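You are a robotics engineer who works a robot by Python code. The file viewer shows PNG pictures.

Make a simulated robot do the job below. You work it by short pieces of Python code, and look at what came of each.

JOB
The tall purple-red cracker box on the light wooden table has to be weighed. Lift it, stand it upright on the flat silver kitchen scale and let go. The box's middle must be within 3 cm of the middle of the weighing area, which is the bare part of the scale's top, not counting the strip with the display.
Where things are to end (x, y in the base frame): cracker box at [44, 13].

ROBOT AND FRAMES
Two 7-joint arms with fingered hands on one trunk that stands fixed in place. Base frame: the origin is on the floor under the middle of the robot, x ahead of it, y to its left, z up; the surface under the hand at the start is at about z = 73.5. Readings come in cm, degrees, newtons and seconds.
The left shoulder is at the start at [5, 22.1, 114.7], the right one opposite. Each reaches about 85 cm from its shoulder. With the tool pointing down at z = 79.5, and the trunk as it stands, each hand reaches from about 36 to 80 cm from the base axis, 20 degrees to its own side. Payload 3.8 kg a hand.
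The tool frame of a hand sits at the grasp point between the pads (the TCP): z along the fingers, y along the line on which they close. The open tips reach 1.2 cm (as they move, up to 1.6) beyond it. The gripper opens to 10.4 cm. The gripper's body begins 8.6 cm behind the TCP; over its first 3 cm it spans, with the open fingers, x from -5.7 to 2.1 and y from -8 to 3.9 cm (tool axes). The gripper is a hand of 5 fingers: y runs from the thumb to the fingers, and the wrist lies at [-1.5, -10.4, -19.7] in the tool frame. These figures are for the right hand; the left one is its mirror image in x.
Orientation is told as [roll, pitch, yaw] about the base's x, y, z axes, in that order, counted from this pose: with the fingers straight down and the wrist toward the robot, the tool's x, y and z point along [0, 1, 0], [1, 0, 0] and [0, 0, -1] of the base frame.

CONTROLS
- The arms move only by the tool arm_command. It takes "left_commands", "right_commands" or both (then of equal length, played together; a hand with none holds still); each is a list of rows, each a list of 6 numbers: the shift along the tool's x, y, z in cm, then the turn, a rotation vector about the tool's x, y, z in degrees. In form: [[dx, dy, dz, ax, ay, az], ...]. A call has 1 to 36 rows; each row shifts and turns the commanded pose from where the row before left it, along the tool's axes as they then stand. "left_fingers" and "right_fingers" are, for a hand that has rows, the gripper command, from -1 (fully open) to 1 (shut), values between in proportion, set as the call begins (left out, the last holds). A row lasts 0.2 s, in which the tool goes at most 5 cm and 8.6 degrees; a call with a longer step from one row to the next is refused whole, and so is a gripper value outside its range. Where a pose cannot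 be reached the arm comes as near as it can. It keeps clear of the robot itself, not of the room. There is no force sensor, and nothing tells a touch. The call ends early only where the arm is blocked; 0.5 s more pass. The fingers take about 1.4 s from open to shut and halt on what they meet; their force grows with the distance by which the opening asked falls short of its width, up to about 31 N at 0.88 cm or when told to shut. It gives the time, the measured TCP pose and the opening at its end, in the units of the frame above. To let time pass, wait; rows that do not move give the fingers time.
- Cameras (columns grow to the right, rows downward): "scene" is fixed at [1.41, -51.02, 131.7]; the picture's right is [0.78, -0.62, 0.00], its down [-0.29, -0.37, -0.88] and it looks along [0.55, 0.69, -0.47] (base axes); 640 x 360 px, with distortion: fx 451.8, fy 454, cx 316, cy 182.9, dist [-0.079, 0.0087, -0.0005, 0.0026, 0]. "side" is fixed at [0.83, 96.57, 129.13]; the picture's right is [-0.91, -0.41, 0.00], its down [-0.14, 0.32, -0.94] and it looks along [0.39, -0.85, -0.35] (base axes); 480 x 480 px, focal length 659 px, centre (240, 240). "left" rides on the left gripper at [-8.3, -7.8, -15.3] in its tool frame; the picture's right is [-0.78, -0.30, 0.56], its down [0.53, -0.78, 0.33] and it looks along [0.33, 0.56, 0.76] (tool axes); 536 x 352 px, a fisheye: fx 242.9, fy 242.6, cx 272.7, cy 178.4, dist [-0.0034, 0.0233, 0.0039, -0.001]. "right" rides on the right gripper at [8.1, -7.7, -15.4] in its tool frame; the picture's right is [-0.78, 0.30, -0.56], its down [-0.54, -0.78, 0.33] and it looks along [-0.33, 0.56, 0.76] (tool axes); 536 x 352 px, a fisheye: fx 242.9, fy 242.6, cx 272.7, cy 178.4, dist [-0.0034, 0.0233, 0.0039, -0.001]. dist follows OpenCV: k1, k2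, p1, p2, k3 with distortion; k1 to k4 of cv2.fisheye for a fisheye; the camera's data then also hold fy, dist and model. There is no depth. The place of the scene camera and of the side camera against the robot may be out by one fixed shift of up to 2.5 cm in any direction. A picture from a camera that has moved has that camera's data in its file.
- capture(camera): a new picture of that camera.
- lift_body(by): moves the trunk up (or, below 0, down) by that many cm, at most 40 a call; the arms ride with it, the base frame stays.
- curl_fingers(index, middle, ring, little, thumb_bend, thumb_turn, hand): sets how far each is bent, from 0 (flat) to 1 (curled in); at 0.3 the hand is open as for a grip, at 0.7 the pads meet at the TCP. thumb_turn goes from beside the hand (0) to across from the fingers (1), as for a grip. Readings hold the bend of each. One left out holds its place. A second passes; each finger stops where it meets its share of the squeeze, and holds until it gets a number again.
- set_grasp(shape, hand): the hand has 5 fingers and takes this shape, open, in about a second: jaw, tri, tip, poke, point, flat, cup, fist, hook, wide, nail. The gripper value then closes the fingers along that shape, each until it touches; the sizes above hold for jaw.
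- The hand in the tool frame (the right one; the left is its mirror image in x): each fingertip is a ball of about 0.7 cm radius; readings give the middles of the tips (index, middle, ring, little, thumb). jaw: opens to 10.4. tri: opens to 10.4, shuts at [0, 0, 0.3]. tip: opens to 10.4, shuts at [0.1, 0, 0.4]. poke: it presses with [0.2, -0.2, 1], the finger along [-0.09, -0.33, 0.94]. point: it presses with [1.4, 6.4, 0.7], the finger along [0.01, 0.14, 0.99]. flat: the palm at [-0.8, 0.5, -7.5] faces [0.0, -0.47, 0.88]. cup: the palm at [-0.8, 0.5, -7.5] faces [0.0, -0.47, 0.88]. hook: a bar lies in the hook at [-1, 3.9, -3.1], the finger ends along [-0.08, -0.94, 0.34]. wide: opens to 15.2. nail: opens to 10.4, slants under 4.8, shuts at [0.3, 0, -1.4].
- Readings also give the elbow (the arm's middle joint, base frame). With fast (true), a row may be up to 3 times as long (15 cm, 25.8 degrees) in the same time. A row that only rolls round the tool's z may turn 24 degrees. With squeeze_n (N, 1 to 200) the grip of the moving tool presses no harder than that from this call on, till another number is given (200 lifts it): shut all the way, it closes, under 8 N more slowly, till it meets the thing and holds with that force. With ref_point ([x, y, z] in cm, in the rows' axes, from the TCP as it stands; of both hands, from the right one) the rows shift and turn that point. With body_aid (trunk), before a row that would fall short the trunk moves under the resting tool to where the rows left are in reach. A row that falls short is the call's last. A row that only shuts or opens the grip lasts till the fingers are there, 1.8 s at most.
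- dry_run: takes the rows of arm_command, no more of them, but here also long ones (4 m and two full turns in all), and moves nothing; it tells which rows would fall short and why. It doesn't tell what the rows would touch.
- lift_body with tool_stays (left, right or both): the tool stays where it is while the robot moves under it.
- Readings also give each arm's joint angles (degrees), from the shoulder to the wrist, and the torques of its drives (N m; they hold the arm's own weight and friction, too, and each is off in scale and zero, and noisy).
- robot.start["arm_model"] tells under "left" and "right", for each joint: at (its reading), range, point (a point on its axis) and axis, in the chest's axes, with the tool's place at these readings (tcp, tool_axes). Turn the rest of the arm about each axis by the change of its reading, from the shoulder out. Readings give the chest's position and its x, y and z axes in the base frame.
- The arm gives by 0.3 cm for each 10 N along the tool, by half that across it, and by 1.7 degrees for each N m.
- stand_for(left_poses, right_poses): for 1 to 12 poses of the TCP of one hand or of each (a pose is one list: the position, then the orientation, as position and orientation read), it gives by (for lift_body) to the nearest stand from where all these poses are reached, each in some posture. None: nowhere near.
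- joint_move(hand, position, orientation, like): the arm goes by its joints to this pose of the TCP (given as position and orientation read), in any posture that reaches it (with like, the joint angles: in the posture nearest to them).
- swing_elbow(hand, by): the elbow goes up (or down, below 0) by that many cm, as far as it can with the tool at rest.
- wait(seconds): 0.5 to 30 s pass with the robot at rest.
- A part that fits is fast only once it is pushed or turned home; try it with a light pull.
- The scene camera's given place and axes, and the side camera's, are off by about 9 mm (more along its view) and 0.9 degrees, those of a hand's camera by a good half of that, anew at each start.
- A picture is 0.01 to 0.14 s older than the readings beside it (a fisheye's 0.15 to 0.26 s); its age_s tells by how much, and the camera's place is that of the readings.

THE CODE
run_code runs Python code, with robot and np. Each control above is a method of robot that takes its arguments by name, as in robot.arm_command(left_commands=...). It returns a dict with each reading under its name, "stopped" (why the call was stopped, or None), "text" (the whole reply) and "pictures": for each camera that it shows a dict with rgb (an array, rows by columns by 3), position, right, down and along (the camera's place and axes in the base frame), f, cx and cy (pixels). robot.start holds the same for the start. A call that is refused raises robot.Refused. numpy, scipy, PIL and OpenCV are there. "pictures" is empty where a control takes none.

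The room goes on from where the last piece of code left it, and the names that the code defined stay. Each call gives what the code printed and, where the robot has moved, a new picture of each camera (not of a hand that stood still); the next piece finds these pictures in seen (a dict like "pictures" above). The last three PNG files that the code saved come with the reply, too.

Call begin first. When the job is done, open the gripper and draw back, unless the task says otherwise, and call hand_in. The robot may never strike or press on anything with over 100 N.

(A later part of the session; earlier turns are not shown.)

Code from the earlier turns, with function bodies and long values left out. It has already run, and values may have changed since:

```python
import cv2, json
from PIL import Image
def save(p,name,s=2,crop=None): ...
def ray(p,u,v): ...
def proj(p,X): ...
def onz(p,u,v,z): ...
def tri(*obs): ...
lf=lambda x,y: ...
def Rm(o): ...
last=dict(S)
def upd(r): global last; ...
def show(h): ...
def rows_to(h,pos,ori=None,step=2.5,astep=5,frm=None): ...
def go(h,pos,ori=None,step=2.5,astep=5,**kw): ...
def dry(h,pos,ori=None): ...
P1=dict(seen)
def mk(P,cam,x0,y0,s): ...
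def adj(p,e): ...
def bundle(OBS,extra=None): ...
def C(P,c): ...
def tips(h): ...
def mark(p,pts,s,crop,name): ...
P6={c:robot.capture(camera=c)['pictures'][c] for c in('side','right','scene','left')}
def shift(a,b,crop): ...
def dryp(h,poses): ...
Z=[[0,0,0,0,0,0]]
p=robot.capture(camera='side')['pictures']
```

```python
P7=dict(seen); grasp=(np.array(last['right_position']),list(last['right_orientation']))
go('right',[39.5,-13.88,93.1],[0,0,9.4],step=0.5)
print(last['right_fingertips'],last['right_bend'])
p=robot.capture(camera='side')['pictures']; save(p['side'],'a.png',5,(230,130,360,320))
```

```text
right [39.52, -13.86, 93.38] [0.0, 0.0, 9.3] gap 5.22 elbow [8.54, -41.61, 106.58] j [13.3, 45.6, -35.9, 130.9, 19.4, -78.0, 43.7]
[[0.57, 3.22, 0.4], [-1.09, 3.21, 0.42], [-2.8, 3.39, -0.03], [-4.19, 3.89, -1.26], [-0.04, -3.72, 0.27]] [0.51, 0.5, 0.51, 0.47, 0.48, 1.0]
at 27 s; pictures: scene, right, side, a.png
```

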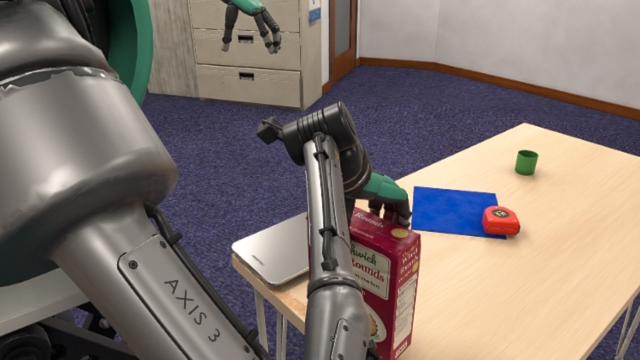

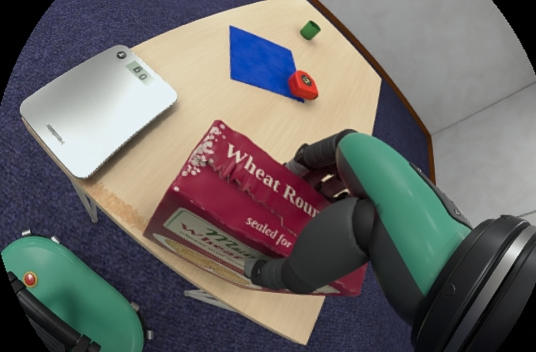

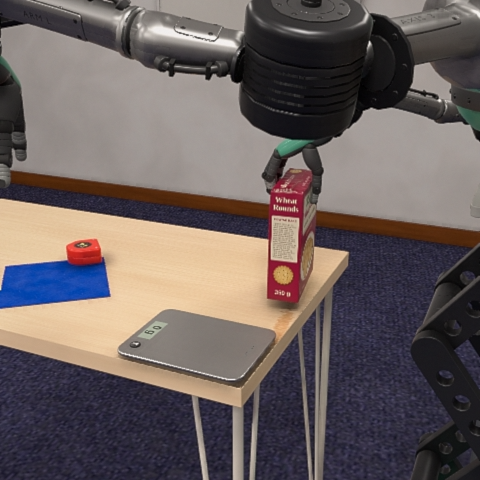

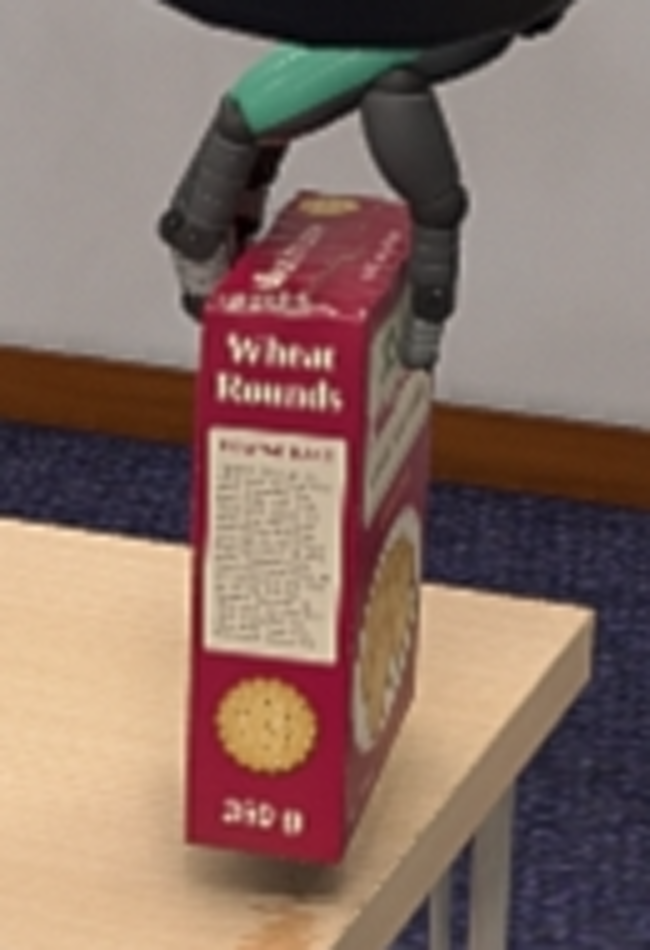

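```python
go('right',[40.5,-13.5,97.5],[0,0,9.4],step=0.8)
dryp('right',[([43.9,13.0,97.5],[0,0,1]),([43.9,13.0,92.3],[0,0,1]),([43.9,13.0,104],[0,0,1])])
go('right',[43,-1,97.5],[0,0,6],step=1.2)
print(last['right_fingertips'])
```

```text
right [40.47, -13.48, 97.38] [0.0, 0.0, 9.3] gap 5.21 elbow [10.75, -41.06, 106.57] j [18.8, 43.6, -34.0, 132.5, 24.0, -84.9, 42.3]
every row is in reach
right fingertips at the last pose, as now bent (base frame): [[47.0, 13.6, 103.7], [47.1, 11.9, 103.7], [47.2, 10.2, 104.1], [47.8, 8.8, 105.3], [40.1, 12.9, 103.8]]
right [43.02, -1.07, 97.6] [0.1, 0.2, 6.3] gap 5.18 elbow [17.94, -29.84, 103.95] j [32.6, 19.8, -50.1, 117.7, 10.0, -95.4, 48.9]
[[0.68, 3.18, 0.35], [-1.09, 3.21, 0.42], [-2.8, 3.39, -0.03], [-4.19, 3.89, -1.26], [-0.16, -3.78, 0.28]]
at 32 s; pictures: scene, right, side
```

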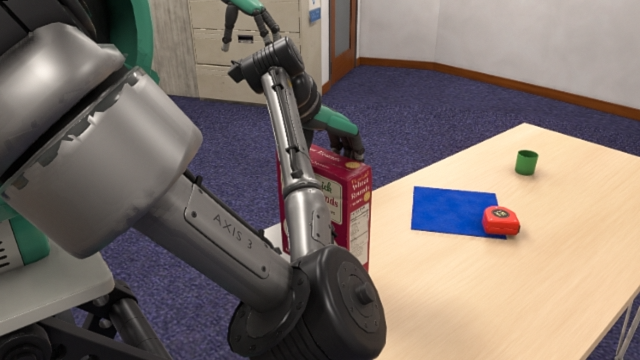

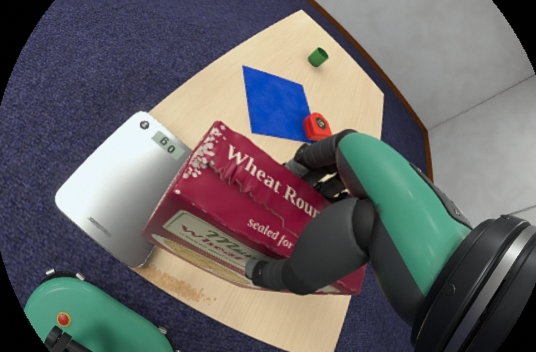

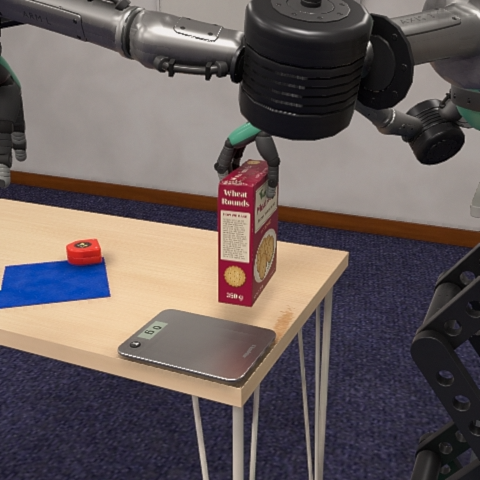

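```python
go('right',[43.8,12.9,97.5],[0,0,1],step=1.2)
go('right',[43.8,12.9,94.8],[0,0,1],step=0.7)
upd(robot.wait(seconds=1))
P8={c:robot.capture(camera=c)['pictures'][c] for c in('side','right','scene','left')}
save(P8['side'],'a.png',4,(100,170,350,420))
save(P8['left'],'b.png',5,(340,0,520,180))
save(P8['scene'],'c.png',4,(180,110,400,320))
```

```text
right [43.75, 13.03, 97.47] [0.0, -0.2, 1.0] gap 5.18 elbow [22.06, -18.02, 106.34] j [43.2, -3.2, -62.0, 93.6, 2.5, -97.7, 61.6]
right [43.87, 12.82, 94.8] [0.1, 0.0, 0.6] gap 5.16 elbow [22.6, -18.94, 106.94] j [44.1, -1.0, -65.9, 91.7, 4.4, -94.3, 65.8]
at 37 s; pictures: scene, right, side, a.png, b.png, c.png
```

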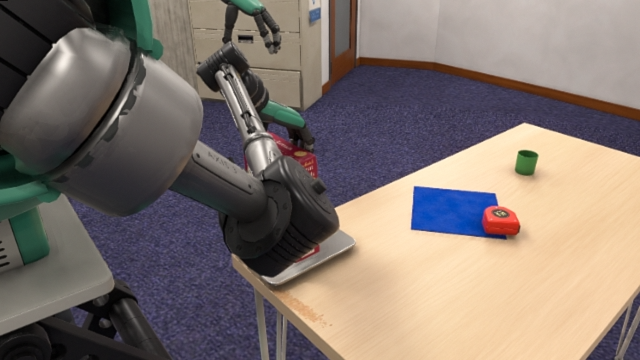

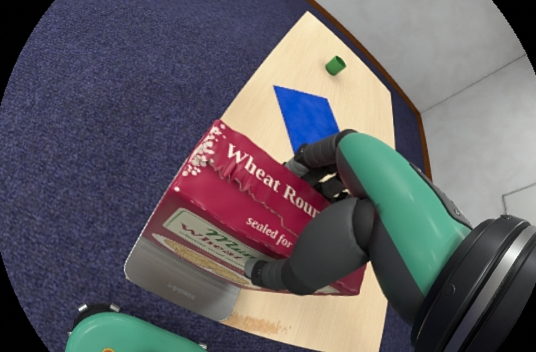

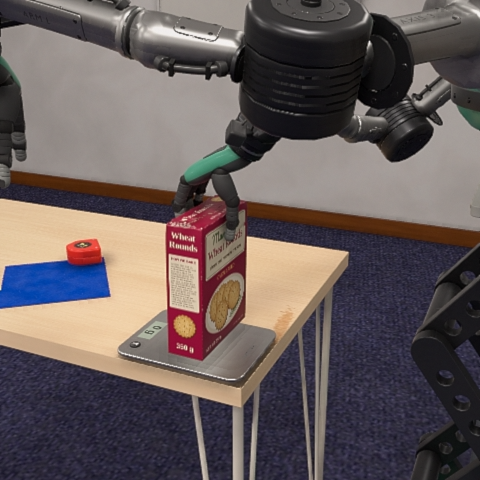

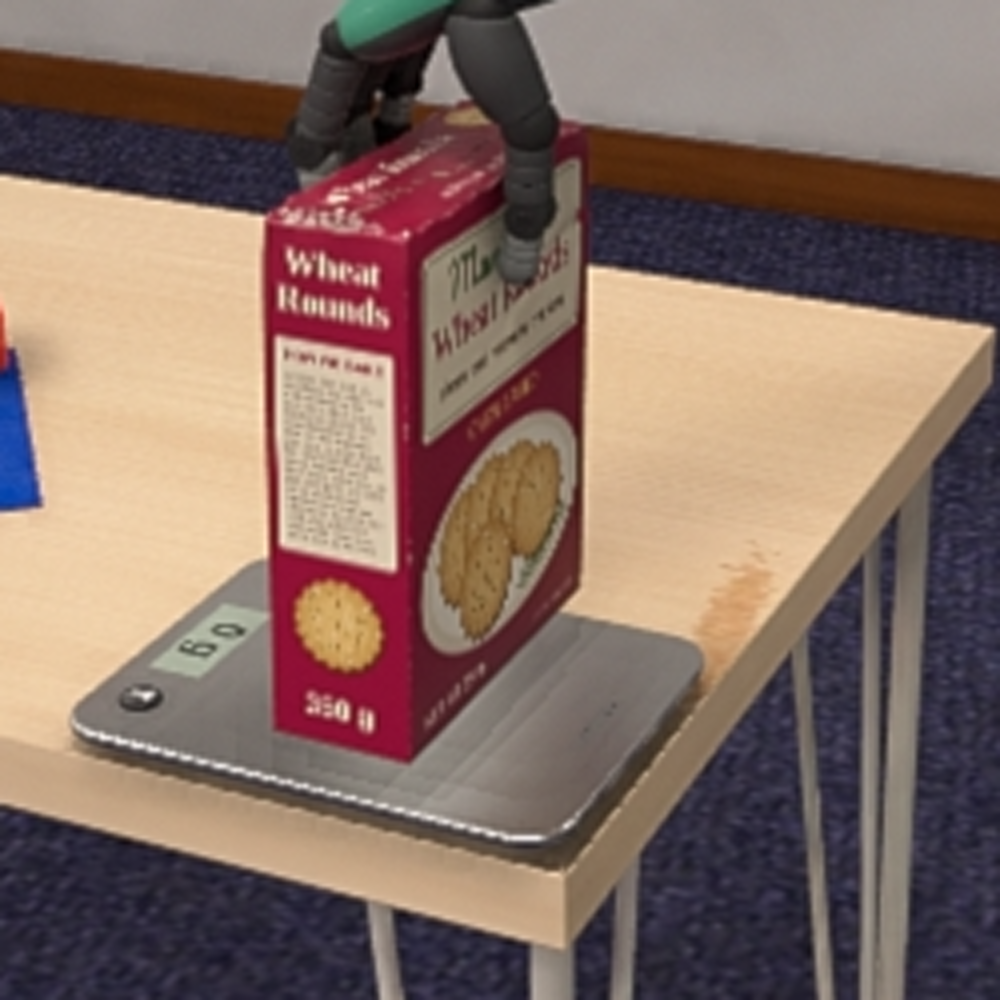

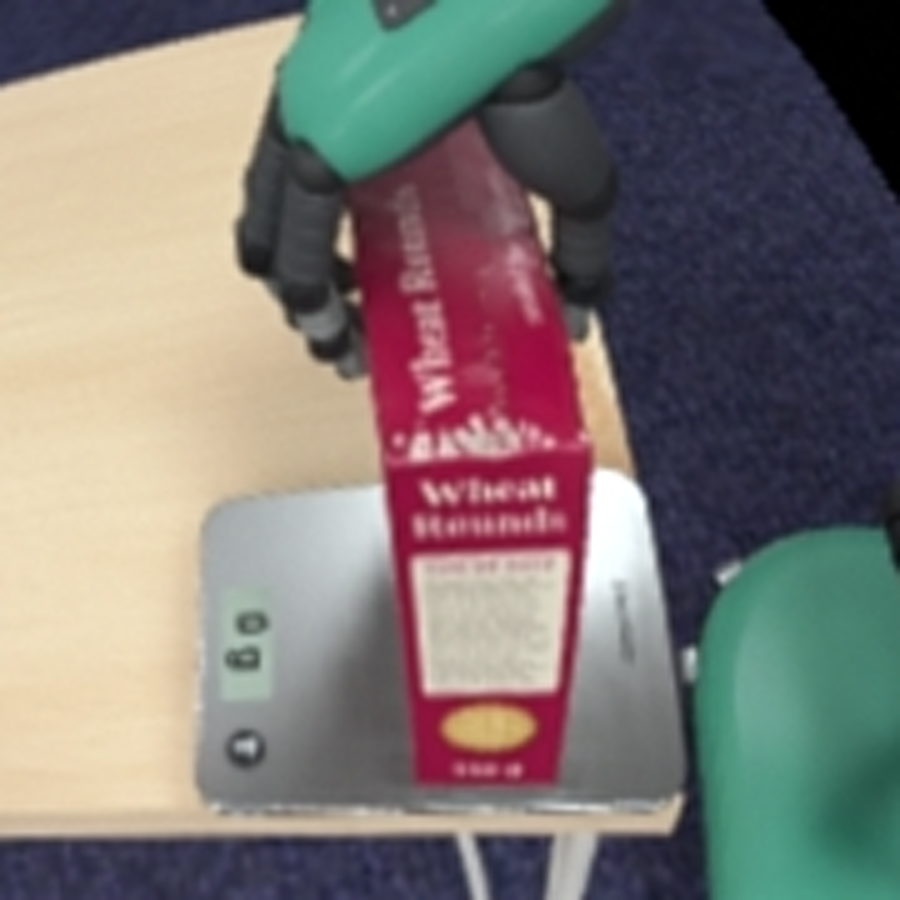

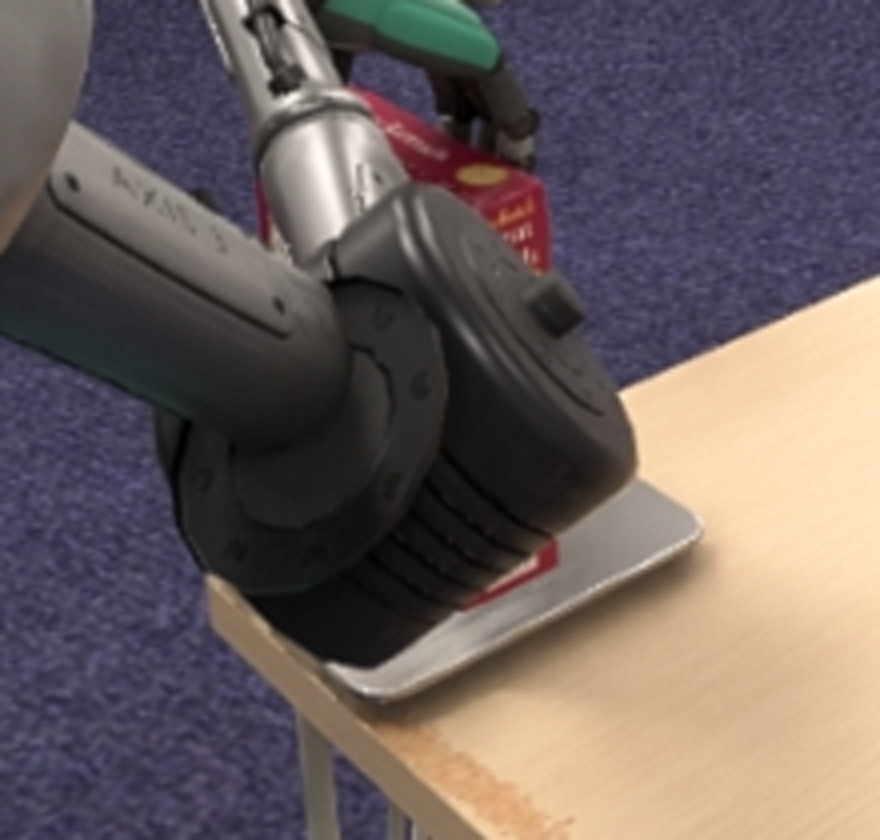

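```python
s8=lambda x,y,P=P8:(C(P,'side'),100+(x+.5)/4-.5,170+(y+.5)/4-.5)
l8=lambda x,y,P=P8:(C(P,'left'),340+(x+.5)/5-.5,(y+.5)/5-.5)
c8=lambda x,y,P=P8:(C(P,'scene'),180+(x+.5)/4-.5,110+(y+.5)/4-.5)
r8=lambda x,y,P=P8:(C(P,'right'),x,y)
print('btn',tri(s8(140,696),l8(246,748)))
print('bFL',tri(s8(275,728),l8(416,785)))
print('bNL',tri(s8(412,763),l8(558,785)))
print('tFL',tri(s8(266,215),l8(386,462)))
print('tNL',tri(s8(411,238),l8(592,450)))
print('bFR',onz(*c8(556,568),77))
print('bNR',onz(*s8(581,585),77))
print('tFR',onz(*c8(543,181),97.8),'tNR',onz(*s8(586,125),97.8))
```

```text
btn (array([54.2 , 18.12, 75.09]), [0.04, 0.04])
bFL (array([46.4 , 20.77, 76.85]), [0.12, 0.12])
bNL (array([40.44, 20.85, 76.86]), [0.09, 0.09])
tFL (array([46.06, 20.69, 97.53]), [0.16, 0.16])
tNL (array([40.36, 20.62, 97.44]), [0.22, 0.22])
bFR [45.94  4.31 77.  ]
bNR [40.52  5.01 77.  ]
tFR [45.97  4.97 97.8 ] tNR [39.86  6.36 97.8 ]
at 37 s; pictures: none, as the robot has not moved
```

```python
def disp():
    p=robot.capture(camera='left')['pictures']['left']; a=np.asarray(p['rgb'])[110:160,375:405]
    return cv2.resize(np.ascontiguousarray(np.rot90(a,1)),None,fx=7,fy=7,interpolation=cv2.INTER_CUBIC)
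ims=[]
for z in (93.6,93.1):
    go('right',[44.2,12.55,z],[0,0,1],step=0.35); upd(robot.wait(seconds=0.5)); ims.append(disp())
Image.fromarray(np.hstack(ims)).save('b.png')
p=robot.capture(camera='side')['pictures']; save(p['side'],'a.png',4,(100,170,350,420))
```

```text
right [44.18, 12.58, 93.67] [0.1, 0.0, 1.1] gap 5.16 elbow [22.41, -19.21, 106.28] j [43.5, -0.3, -66.1, 90.9, 4.3, -92.3, 65.4]
right [44.11, 12.51, 93.1] [0.1, 0.0, 1.1] gap 5.16 elbow [22.31, -19.23, 106.4] j [43.1, -0.1, -66.3, 90.4, 4.0, -91.5, 65.6]
at 40 s; pictures: scene, right, side, b.png, a.png
```

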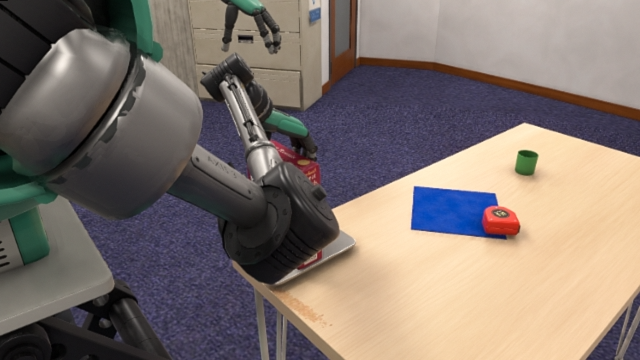

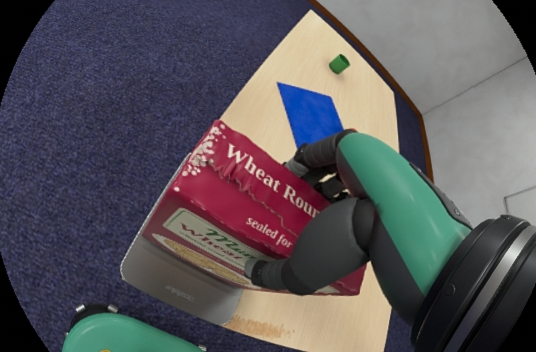

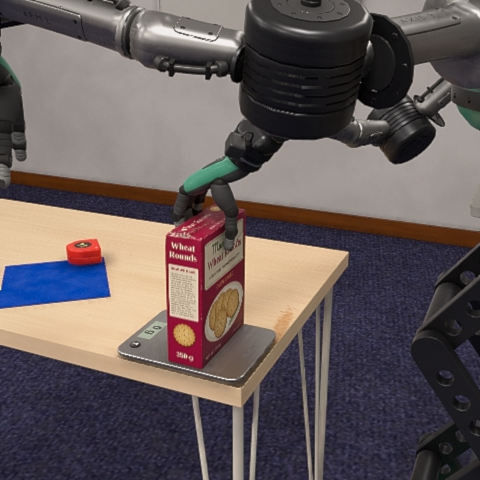

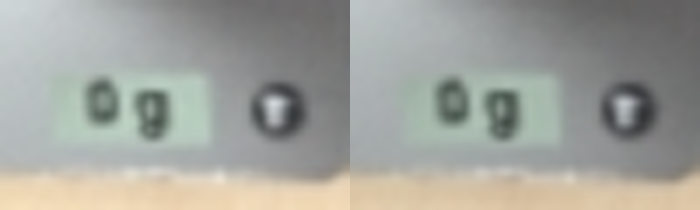

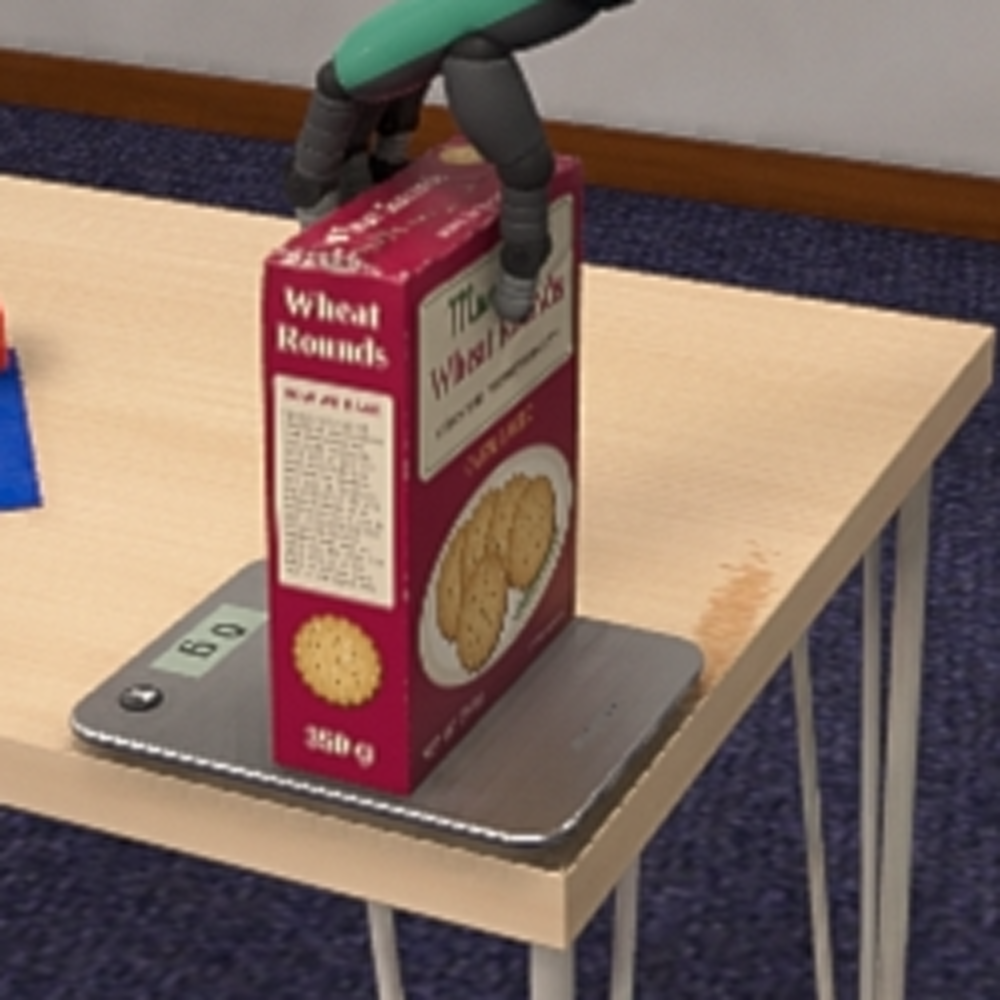

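```python
upd(robot.arm_command(right_commands=[[0,0,0.15,0,0,0]]*2)); show('right'); upd(robot.wait(seconds=0.8))
Image.fromarray(disp()).save('b.png')
p=robot.capture(camera='side')['pictures']; save(p['side'],'a.png',4,(100,170,350,420))
```

```text
right [44.2, 12.55, 92.93] [0.1, -0.1, 1.1] gap 5.16 elbow [22.28, -19.58, 106.12] j [43.0, -0.2, -66.4, 90.3, 3.8, -91.4, 65.7]
at 42 s; pictures: scene, side, b.png, a.png
```

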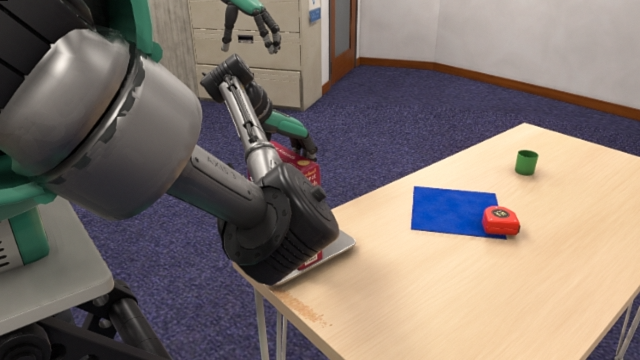

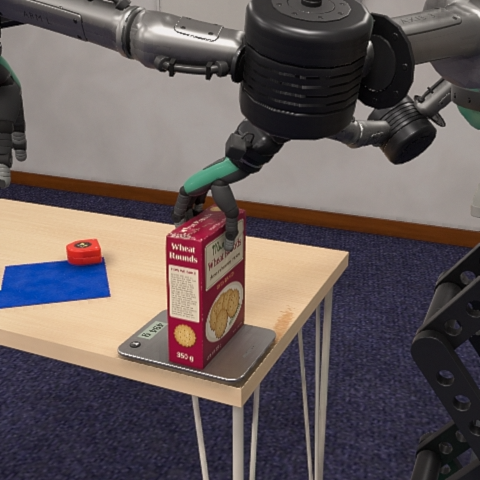

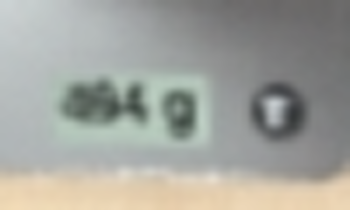

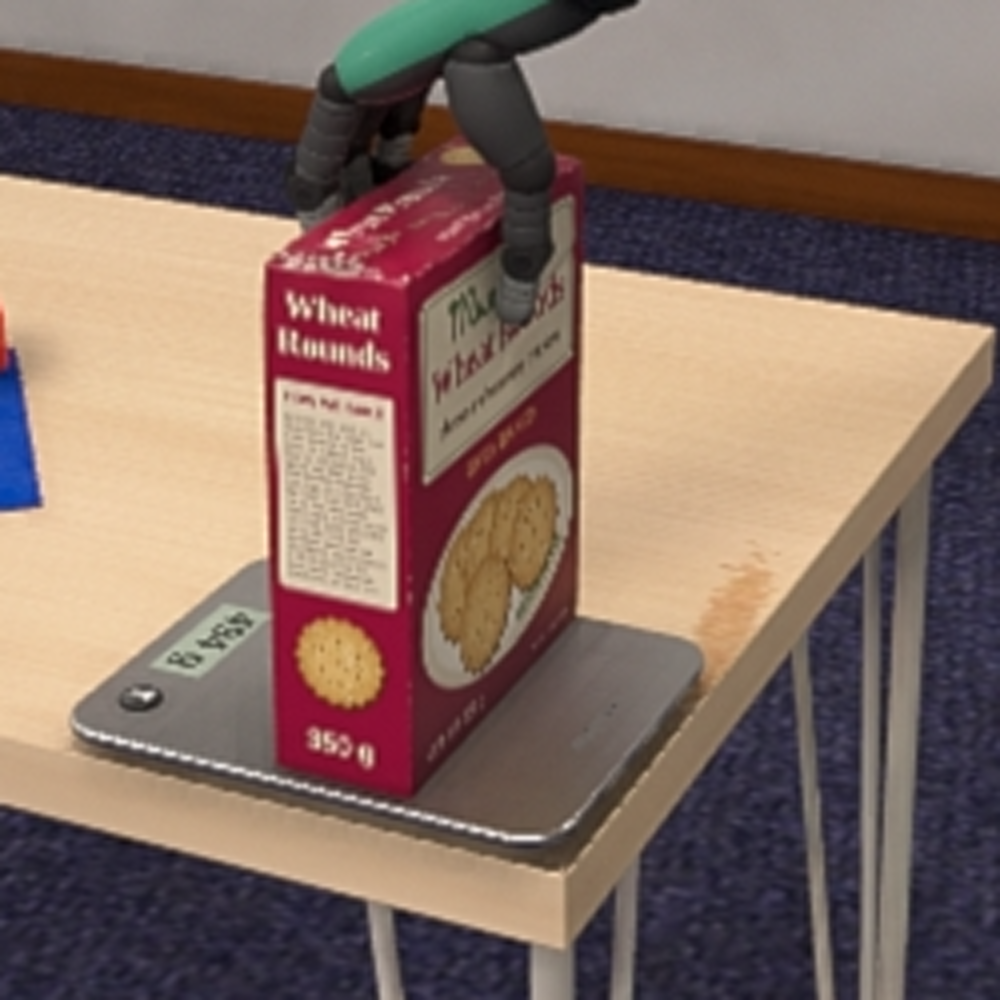

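```python
upd(robot.arm_command(right_commands=Z*5,right_fingers=-0.3)); show('right')
upd(robot.arm_command(right_commands=Z*5,right_fingers=-1)); show('right')
upd(robot.wait(seconds=0.8)); print(last['right_fingertips'])
Image.fromarray(disp()).save('b.png')
p=robot.capture(camera='left')['pictures']; save(p['left'],'a.png',5,(340,0,520,180))
```

```text
right [44.1, 12.36, 92.78] [0.1, 0.0, 1.1] gap 6.83 elbow [21.97, -19.33, 106.15] j [42.9, -0.1, -66.5, 90.2, 3.9, -91.2, 65.7]
right [44.1, 12.35, 92.78] [0.1, 0.0, 1.1] gap 10.16 elbow [21.97, -19.33, 106.15] j [42.9, -0.1, -66.5, 90.2, 3.8, -91.2, 65.7]
[[0.59, 5.74, 0.24], [-1.07, 5.84, 0.5], [-2.81, 5.84, 0.05], [-4.35, 5.72, -1.91], [-0.03, -6.01, 0.19]]
at 47 s; pictures: scene, right, side, b.png, a.png
```

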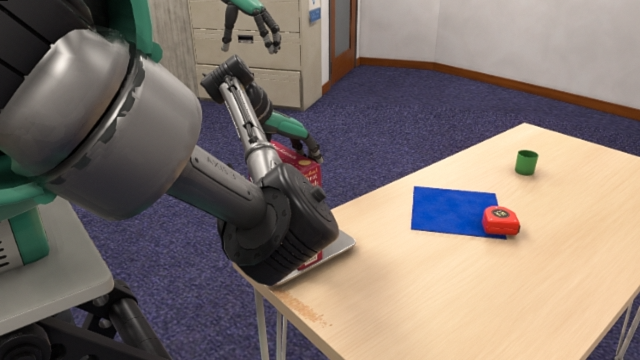

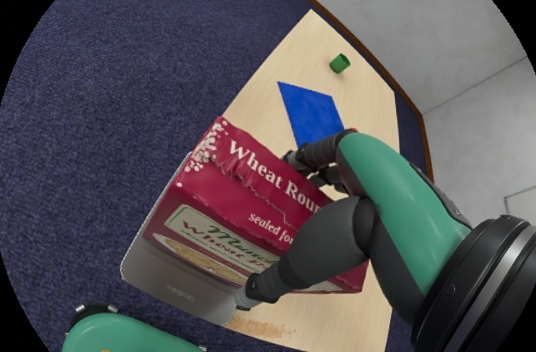

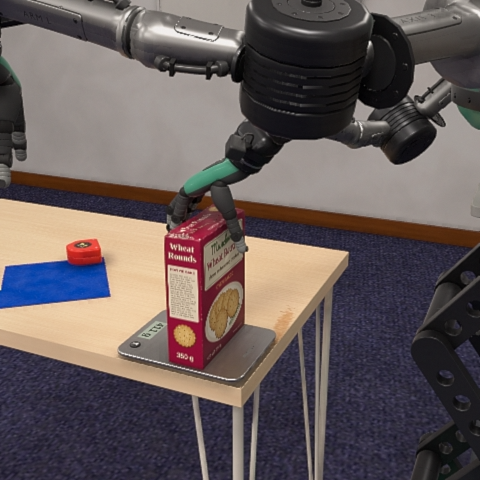

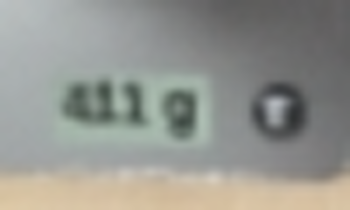

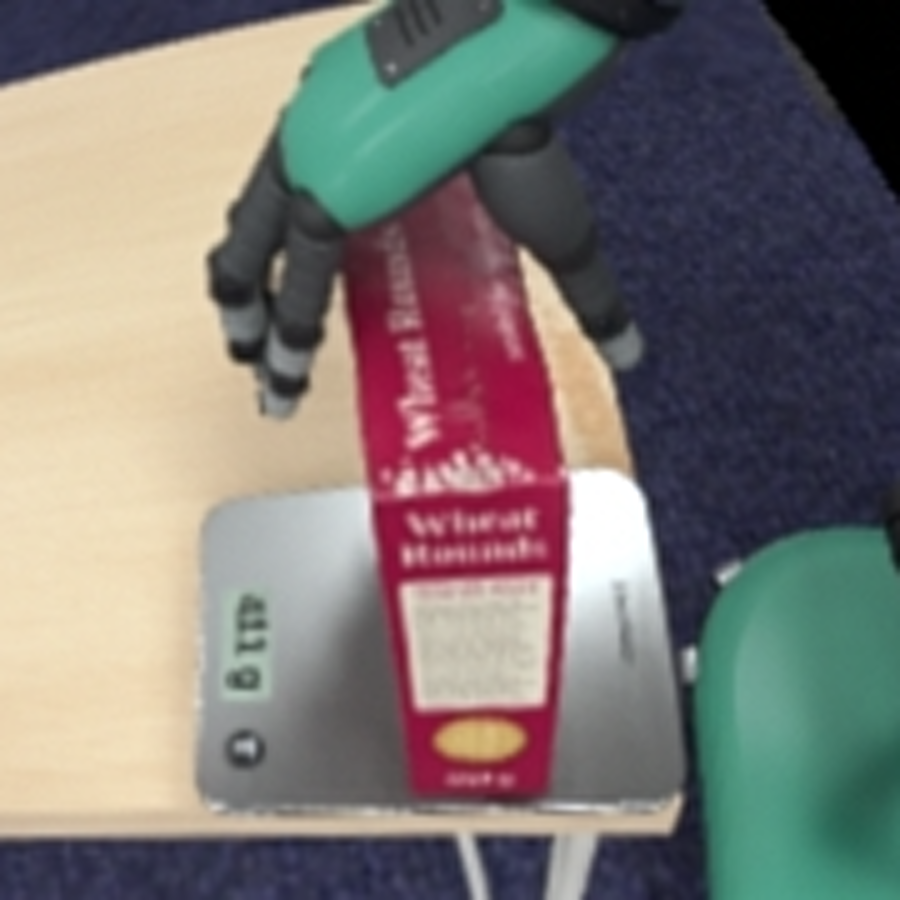

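```python
go('right',[44.1,12.35,104],[0,0,1],step=1.2)
assert last['right_position'][2]>102 and not last['stopped']
go('right',[50,-22,110],[0,0,0],step=2.5)
upd(robot.wait(seconds=3))
P9={c:robot.capture(camera=c)['pictures'][c] for c in('side','right','scene','left')}
save(P9['side'],'a.png',4,(100,170,350,420))
save(P9['left'],'b.png',5,(340,0,520,180))
save(P9['right'],'c.png',5,(0,80,180,280))
```

```text
right [44.29, 12.51, 103.82] [-0.3, 0.2, 1.1] gap 10.16 elbow [26.39, -18.57, 111.51] j [56.1, -1.6, -63.9, 95.9, 15.4, -104.3, 65.9]
right [49.85, -22.05, 110.05] [-0.3, 0.0, 0.1] gap 10.16 elbow [17.85, -44.78, 117.08] j [51.6, 54.1, -38.7, 117.2, 48.9, -88.6, 43.9]
at 56 s; pictures: scene, right, side, a.png, b.png, c.png
```

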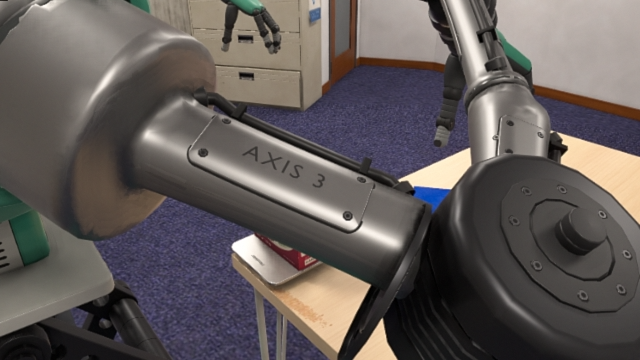

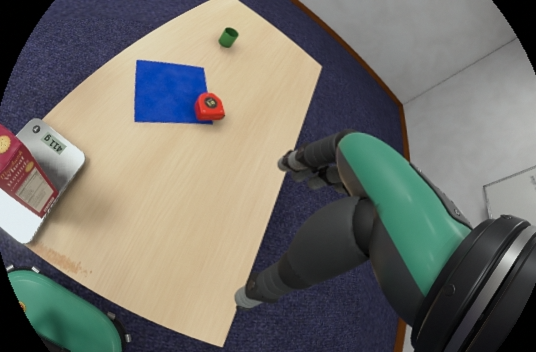

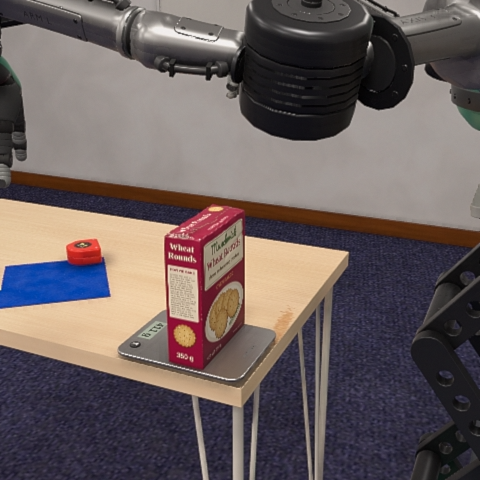

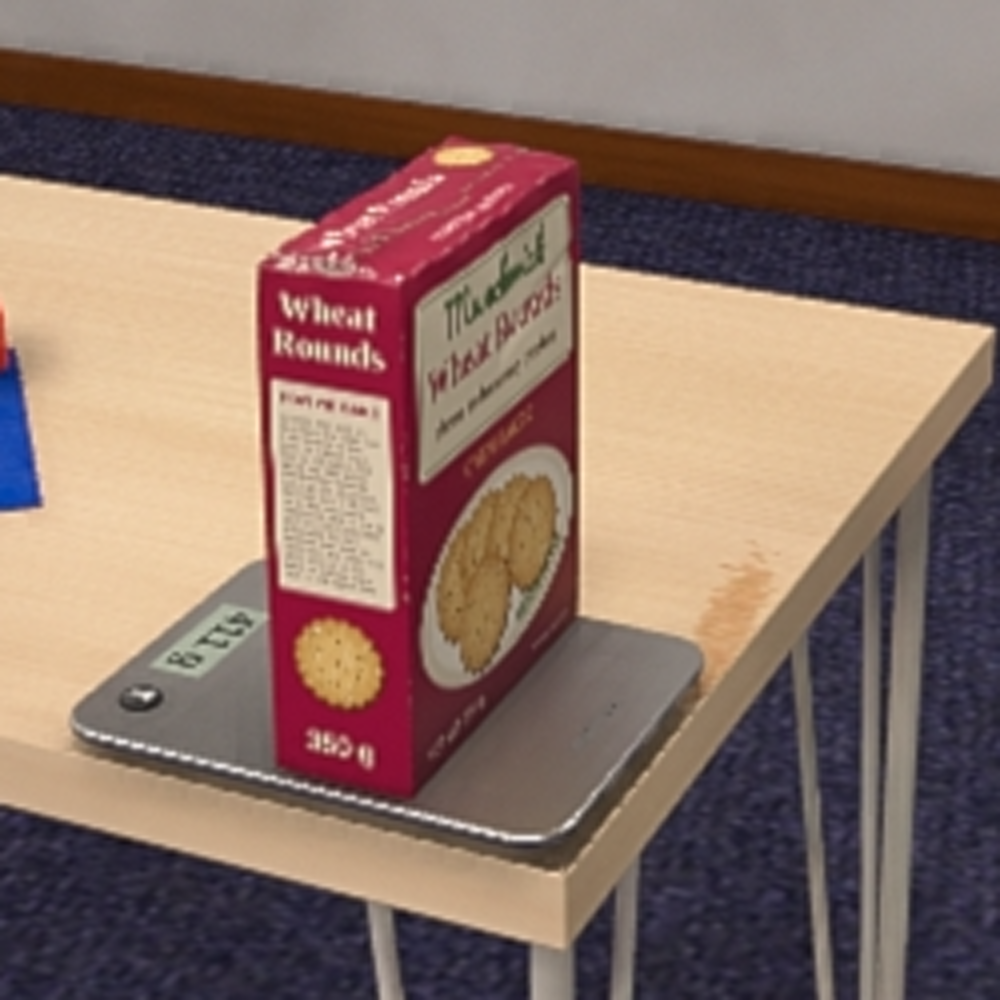

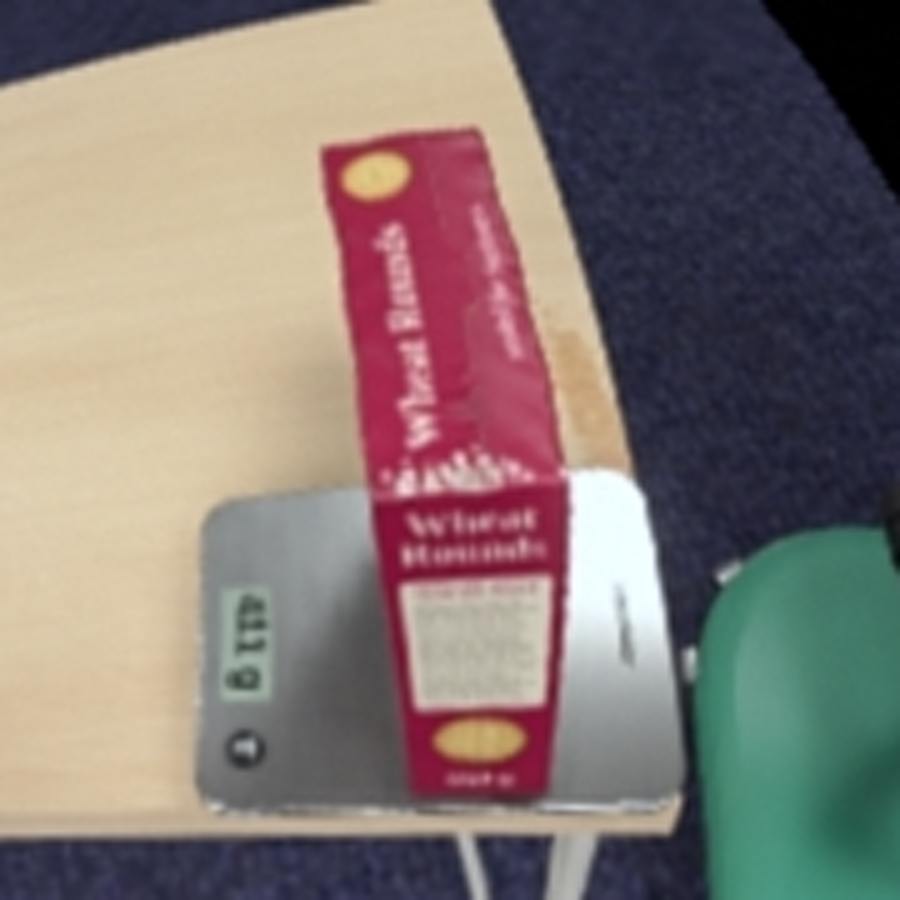

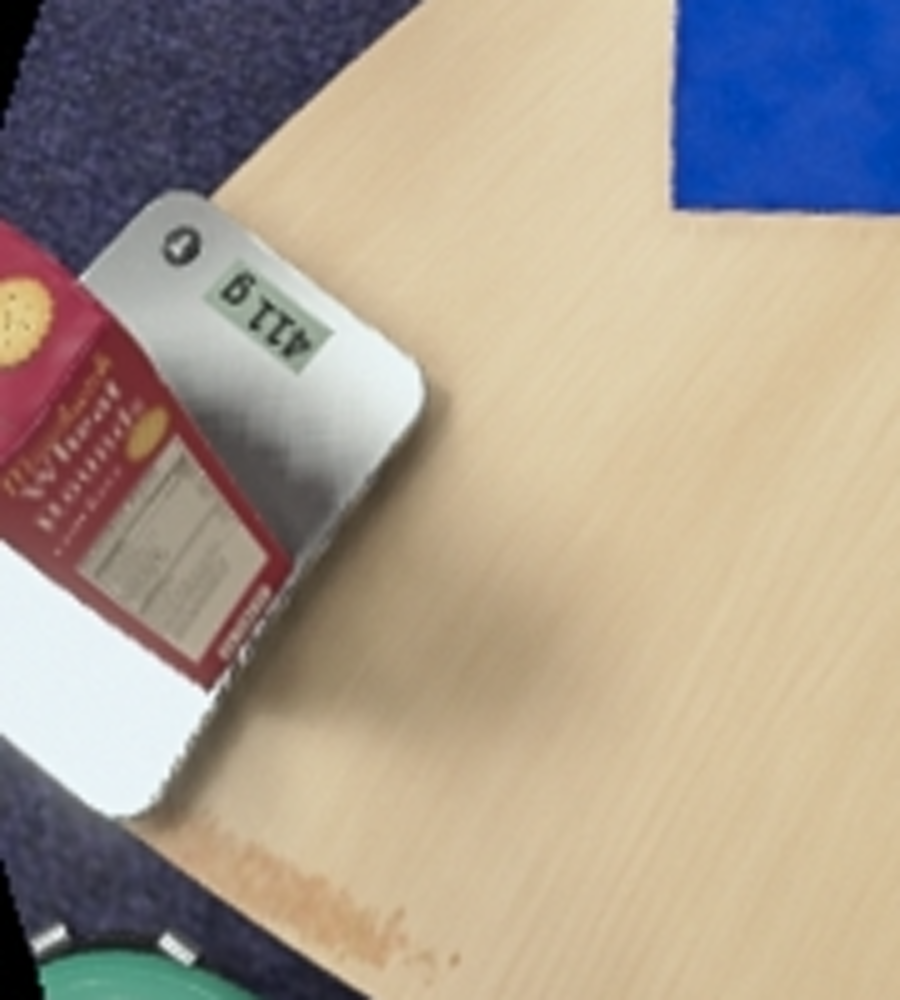

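```python
r9=lambda x,y:(C(P9,'right'),(x+.5)/5-.5,80+(y+.5)/5-.5)
pts=[tri(s8(277,765,P9),l8(409,797,P9))[0],tri(s8(414,798,P9),l8(547,796,P9))[0],onz(*r9(291,563),75),tri(s8(579,616,P9),r9(207,691))[0]]
top=[tri(s8(259,265,P9),l8(371,498,P9))[0],tri(s8(406,288,P9),l8(570,486,P9))[0],tri(s8(452,137,P9),l8(321,147,P9))[0],tri(s8(579,160,P9),l8(478,128,P9))[0]]
print(np.array(pts),np.mean(pts,0),np.mean(top,0))
upd(robot.wait(seconds=4)); p=robot.capture(camera='side')['pictures']['side']
print(shift(P9['side'],p,(160,200,250,370)), shift(P1['side'],p,(110,320,165,365)))
```

```text
[[46.7  20.38 74.92]
 [40.68 20.44 75.03]
 [46.92  4.58 75.  ]
 [40.9   4.43 75.18]] [43.8  12.46 75.03] [43.83 12.38 95.55]
((-0.008228965477670158, -0.008892027617989129), 0.9964878286550074) ((0.057077239792587164, 0.7265099575828273), 0.914031813232987)
at 60 s; pictures: scene, side
```

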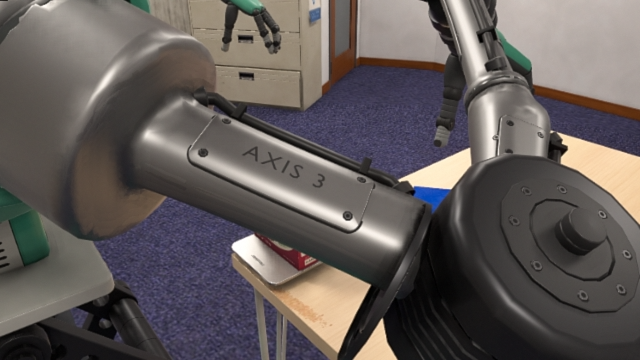

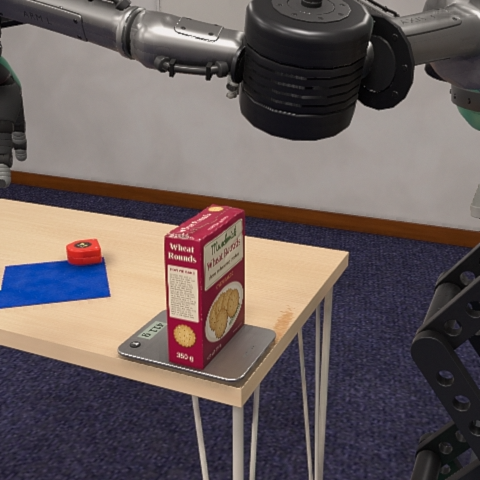

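Request:
hand_in()

```text
Handed in.
```

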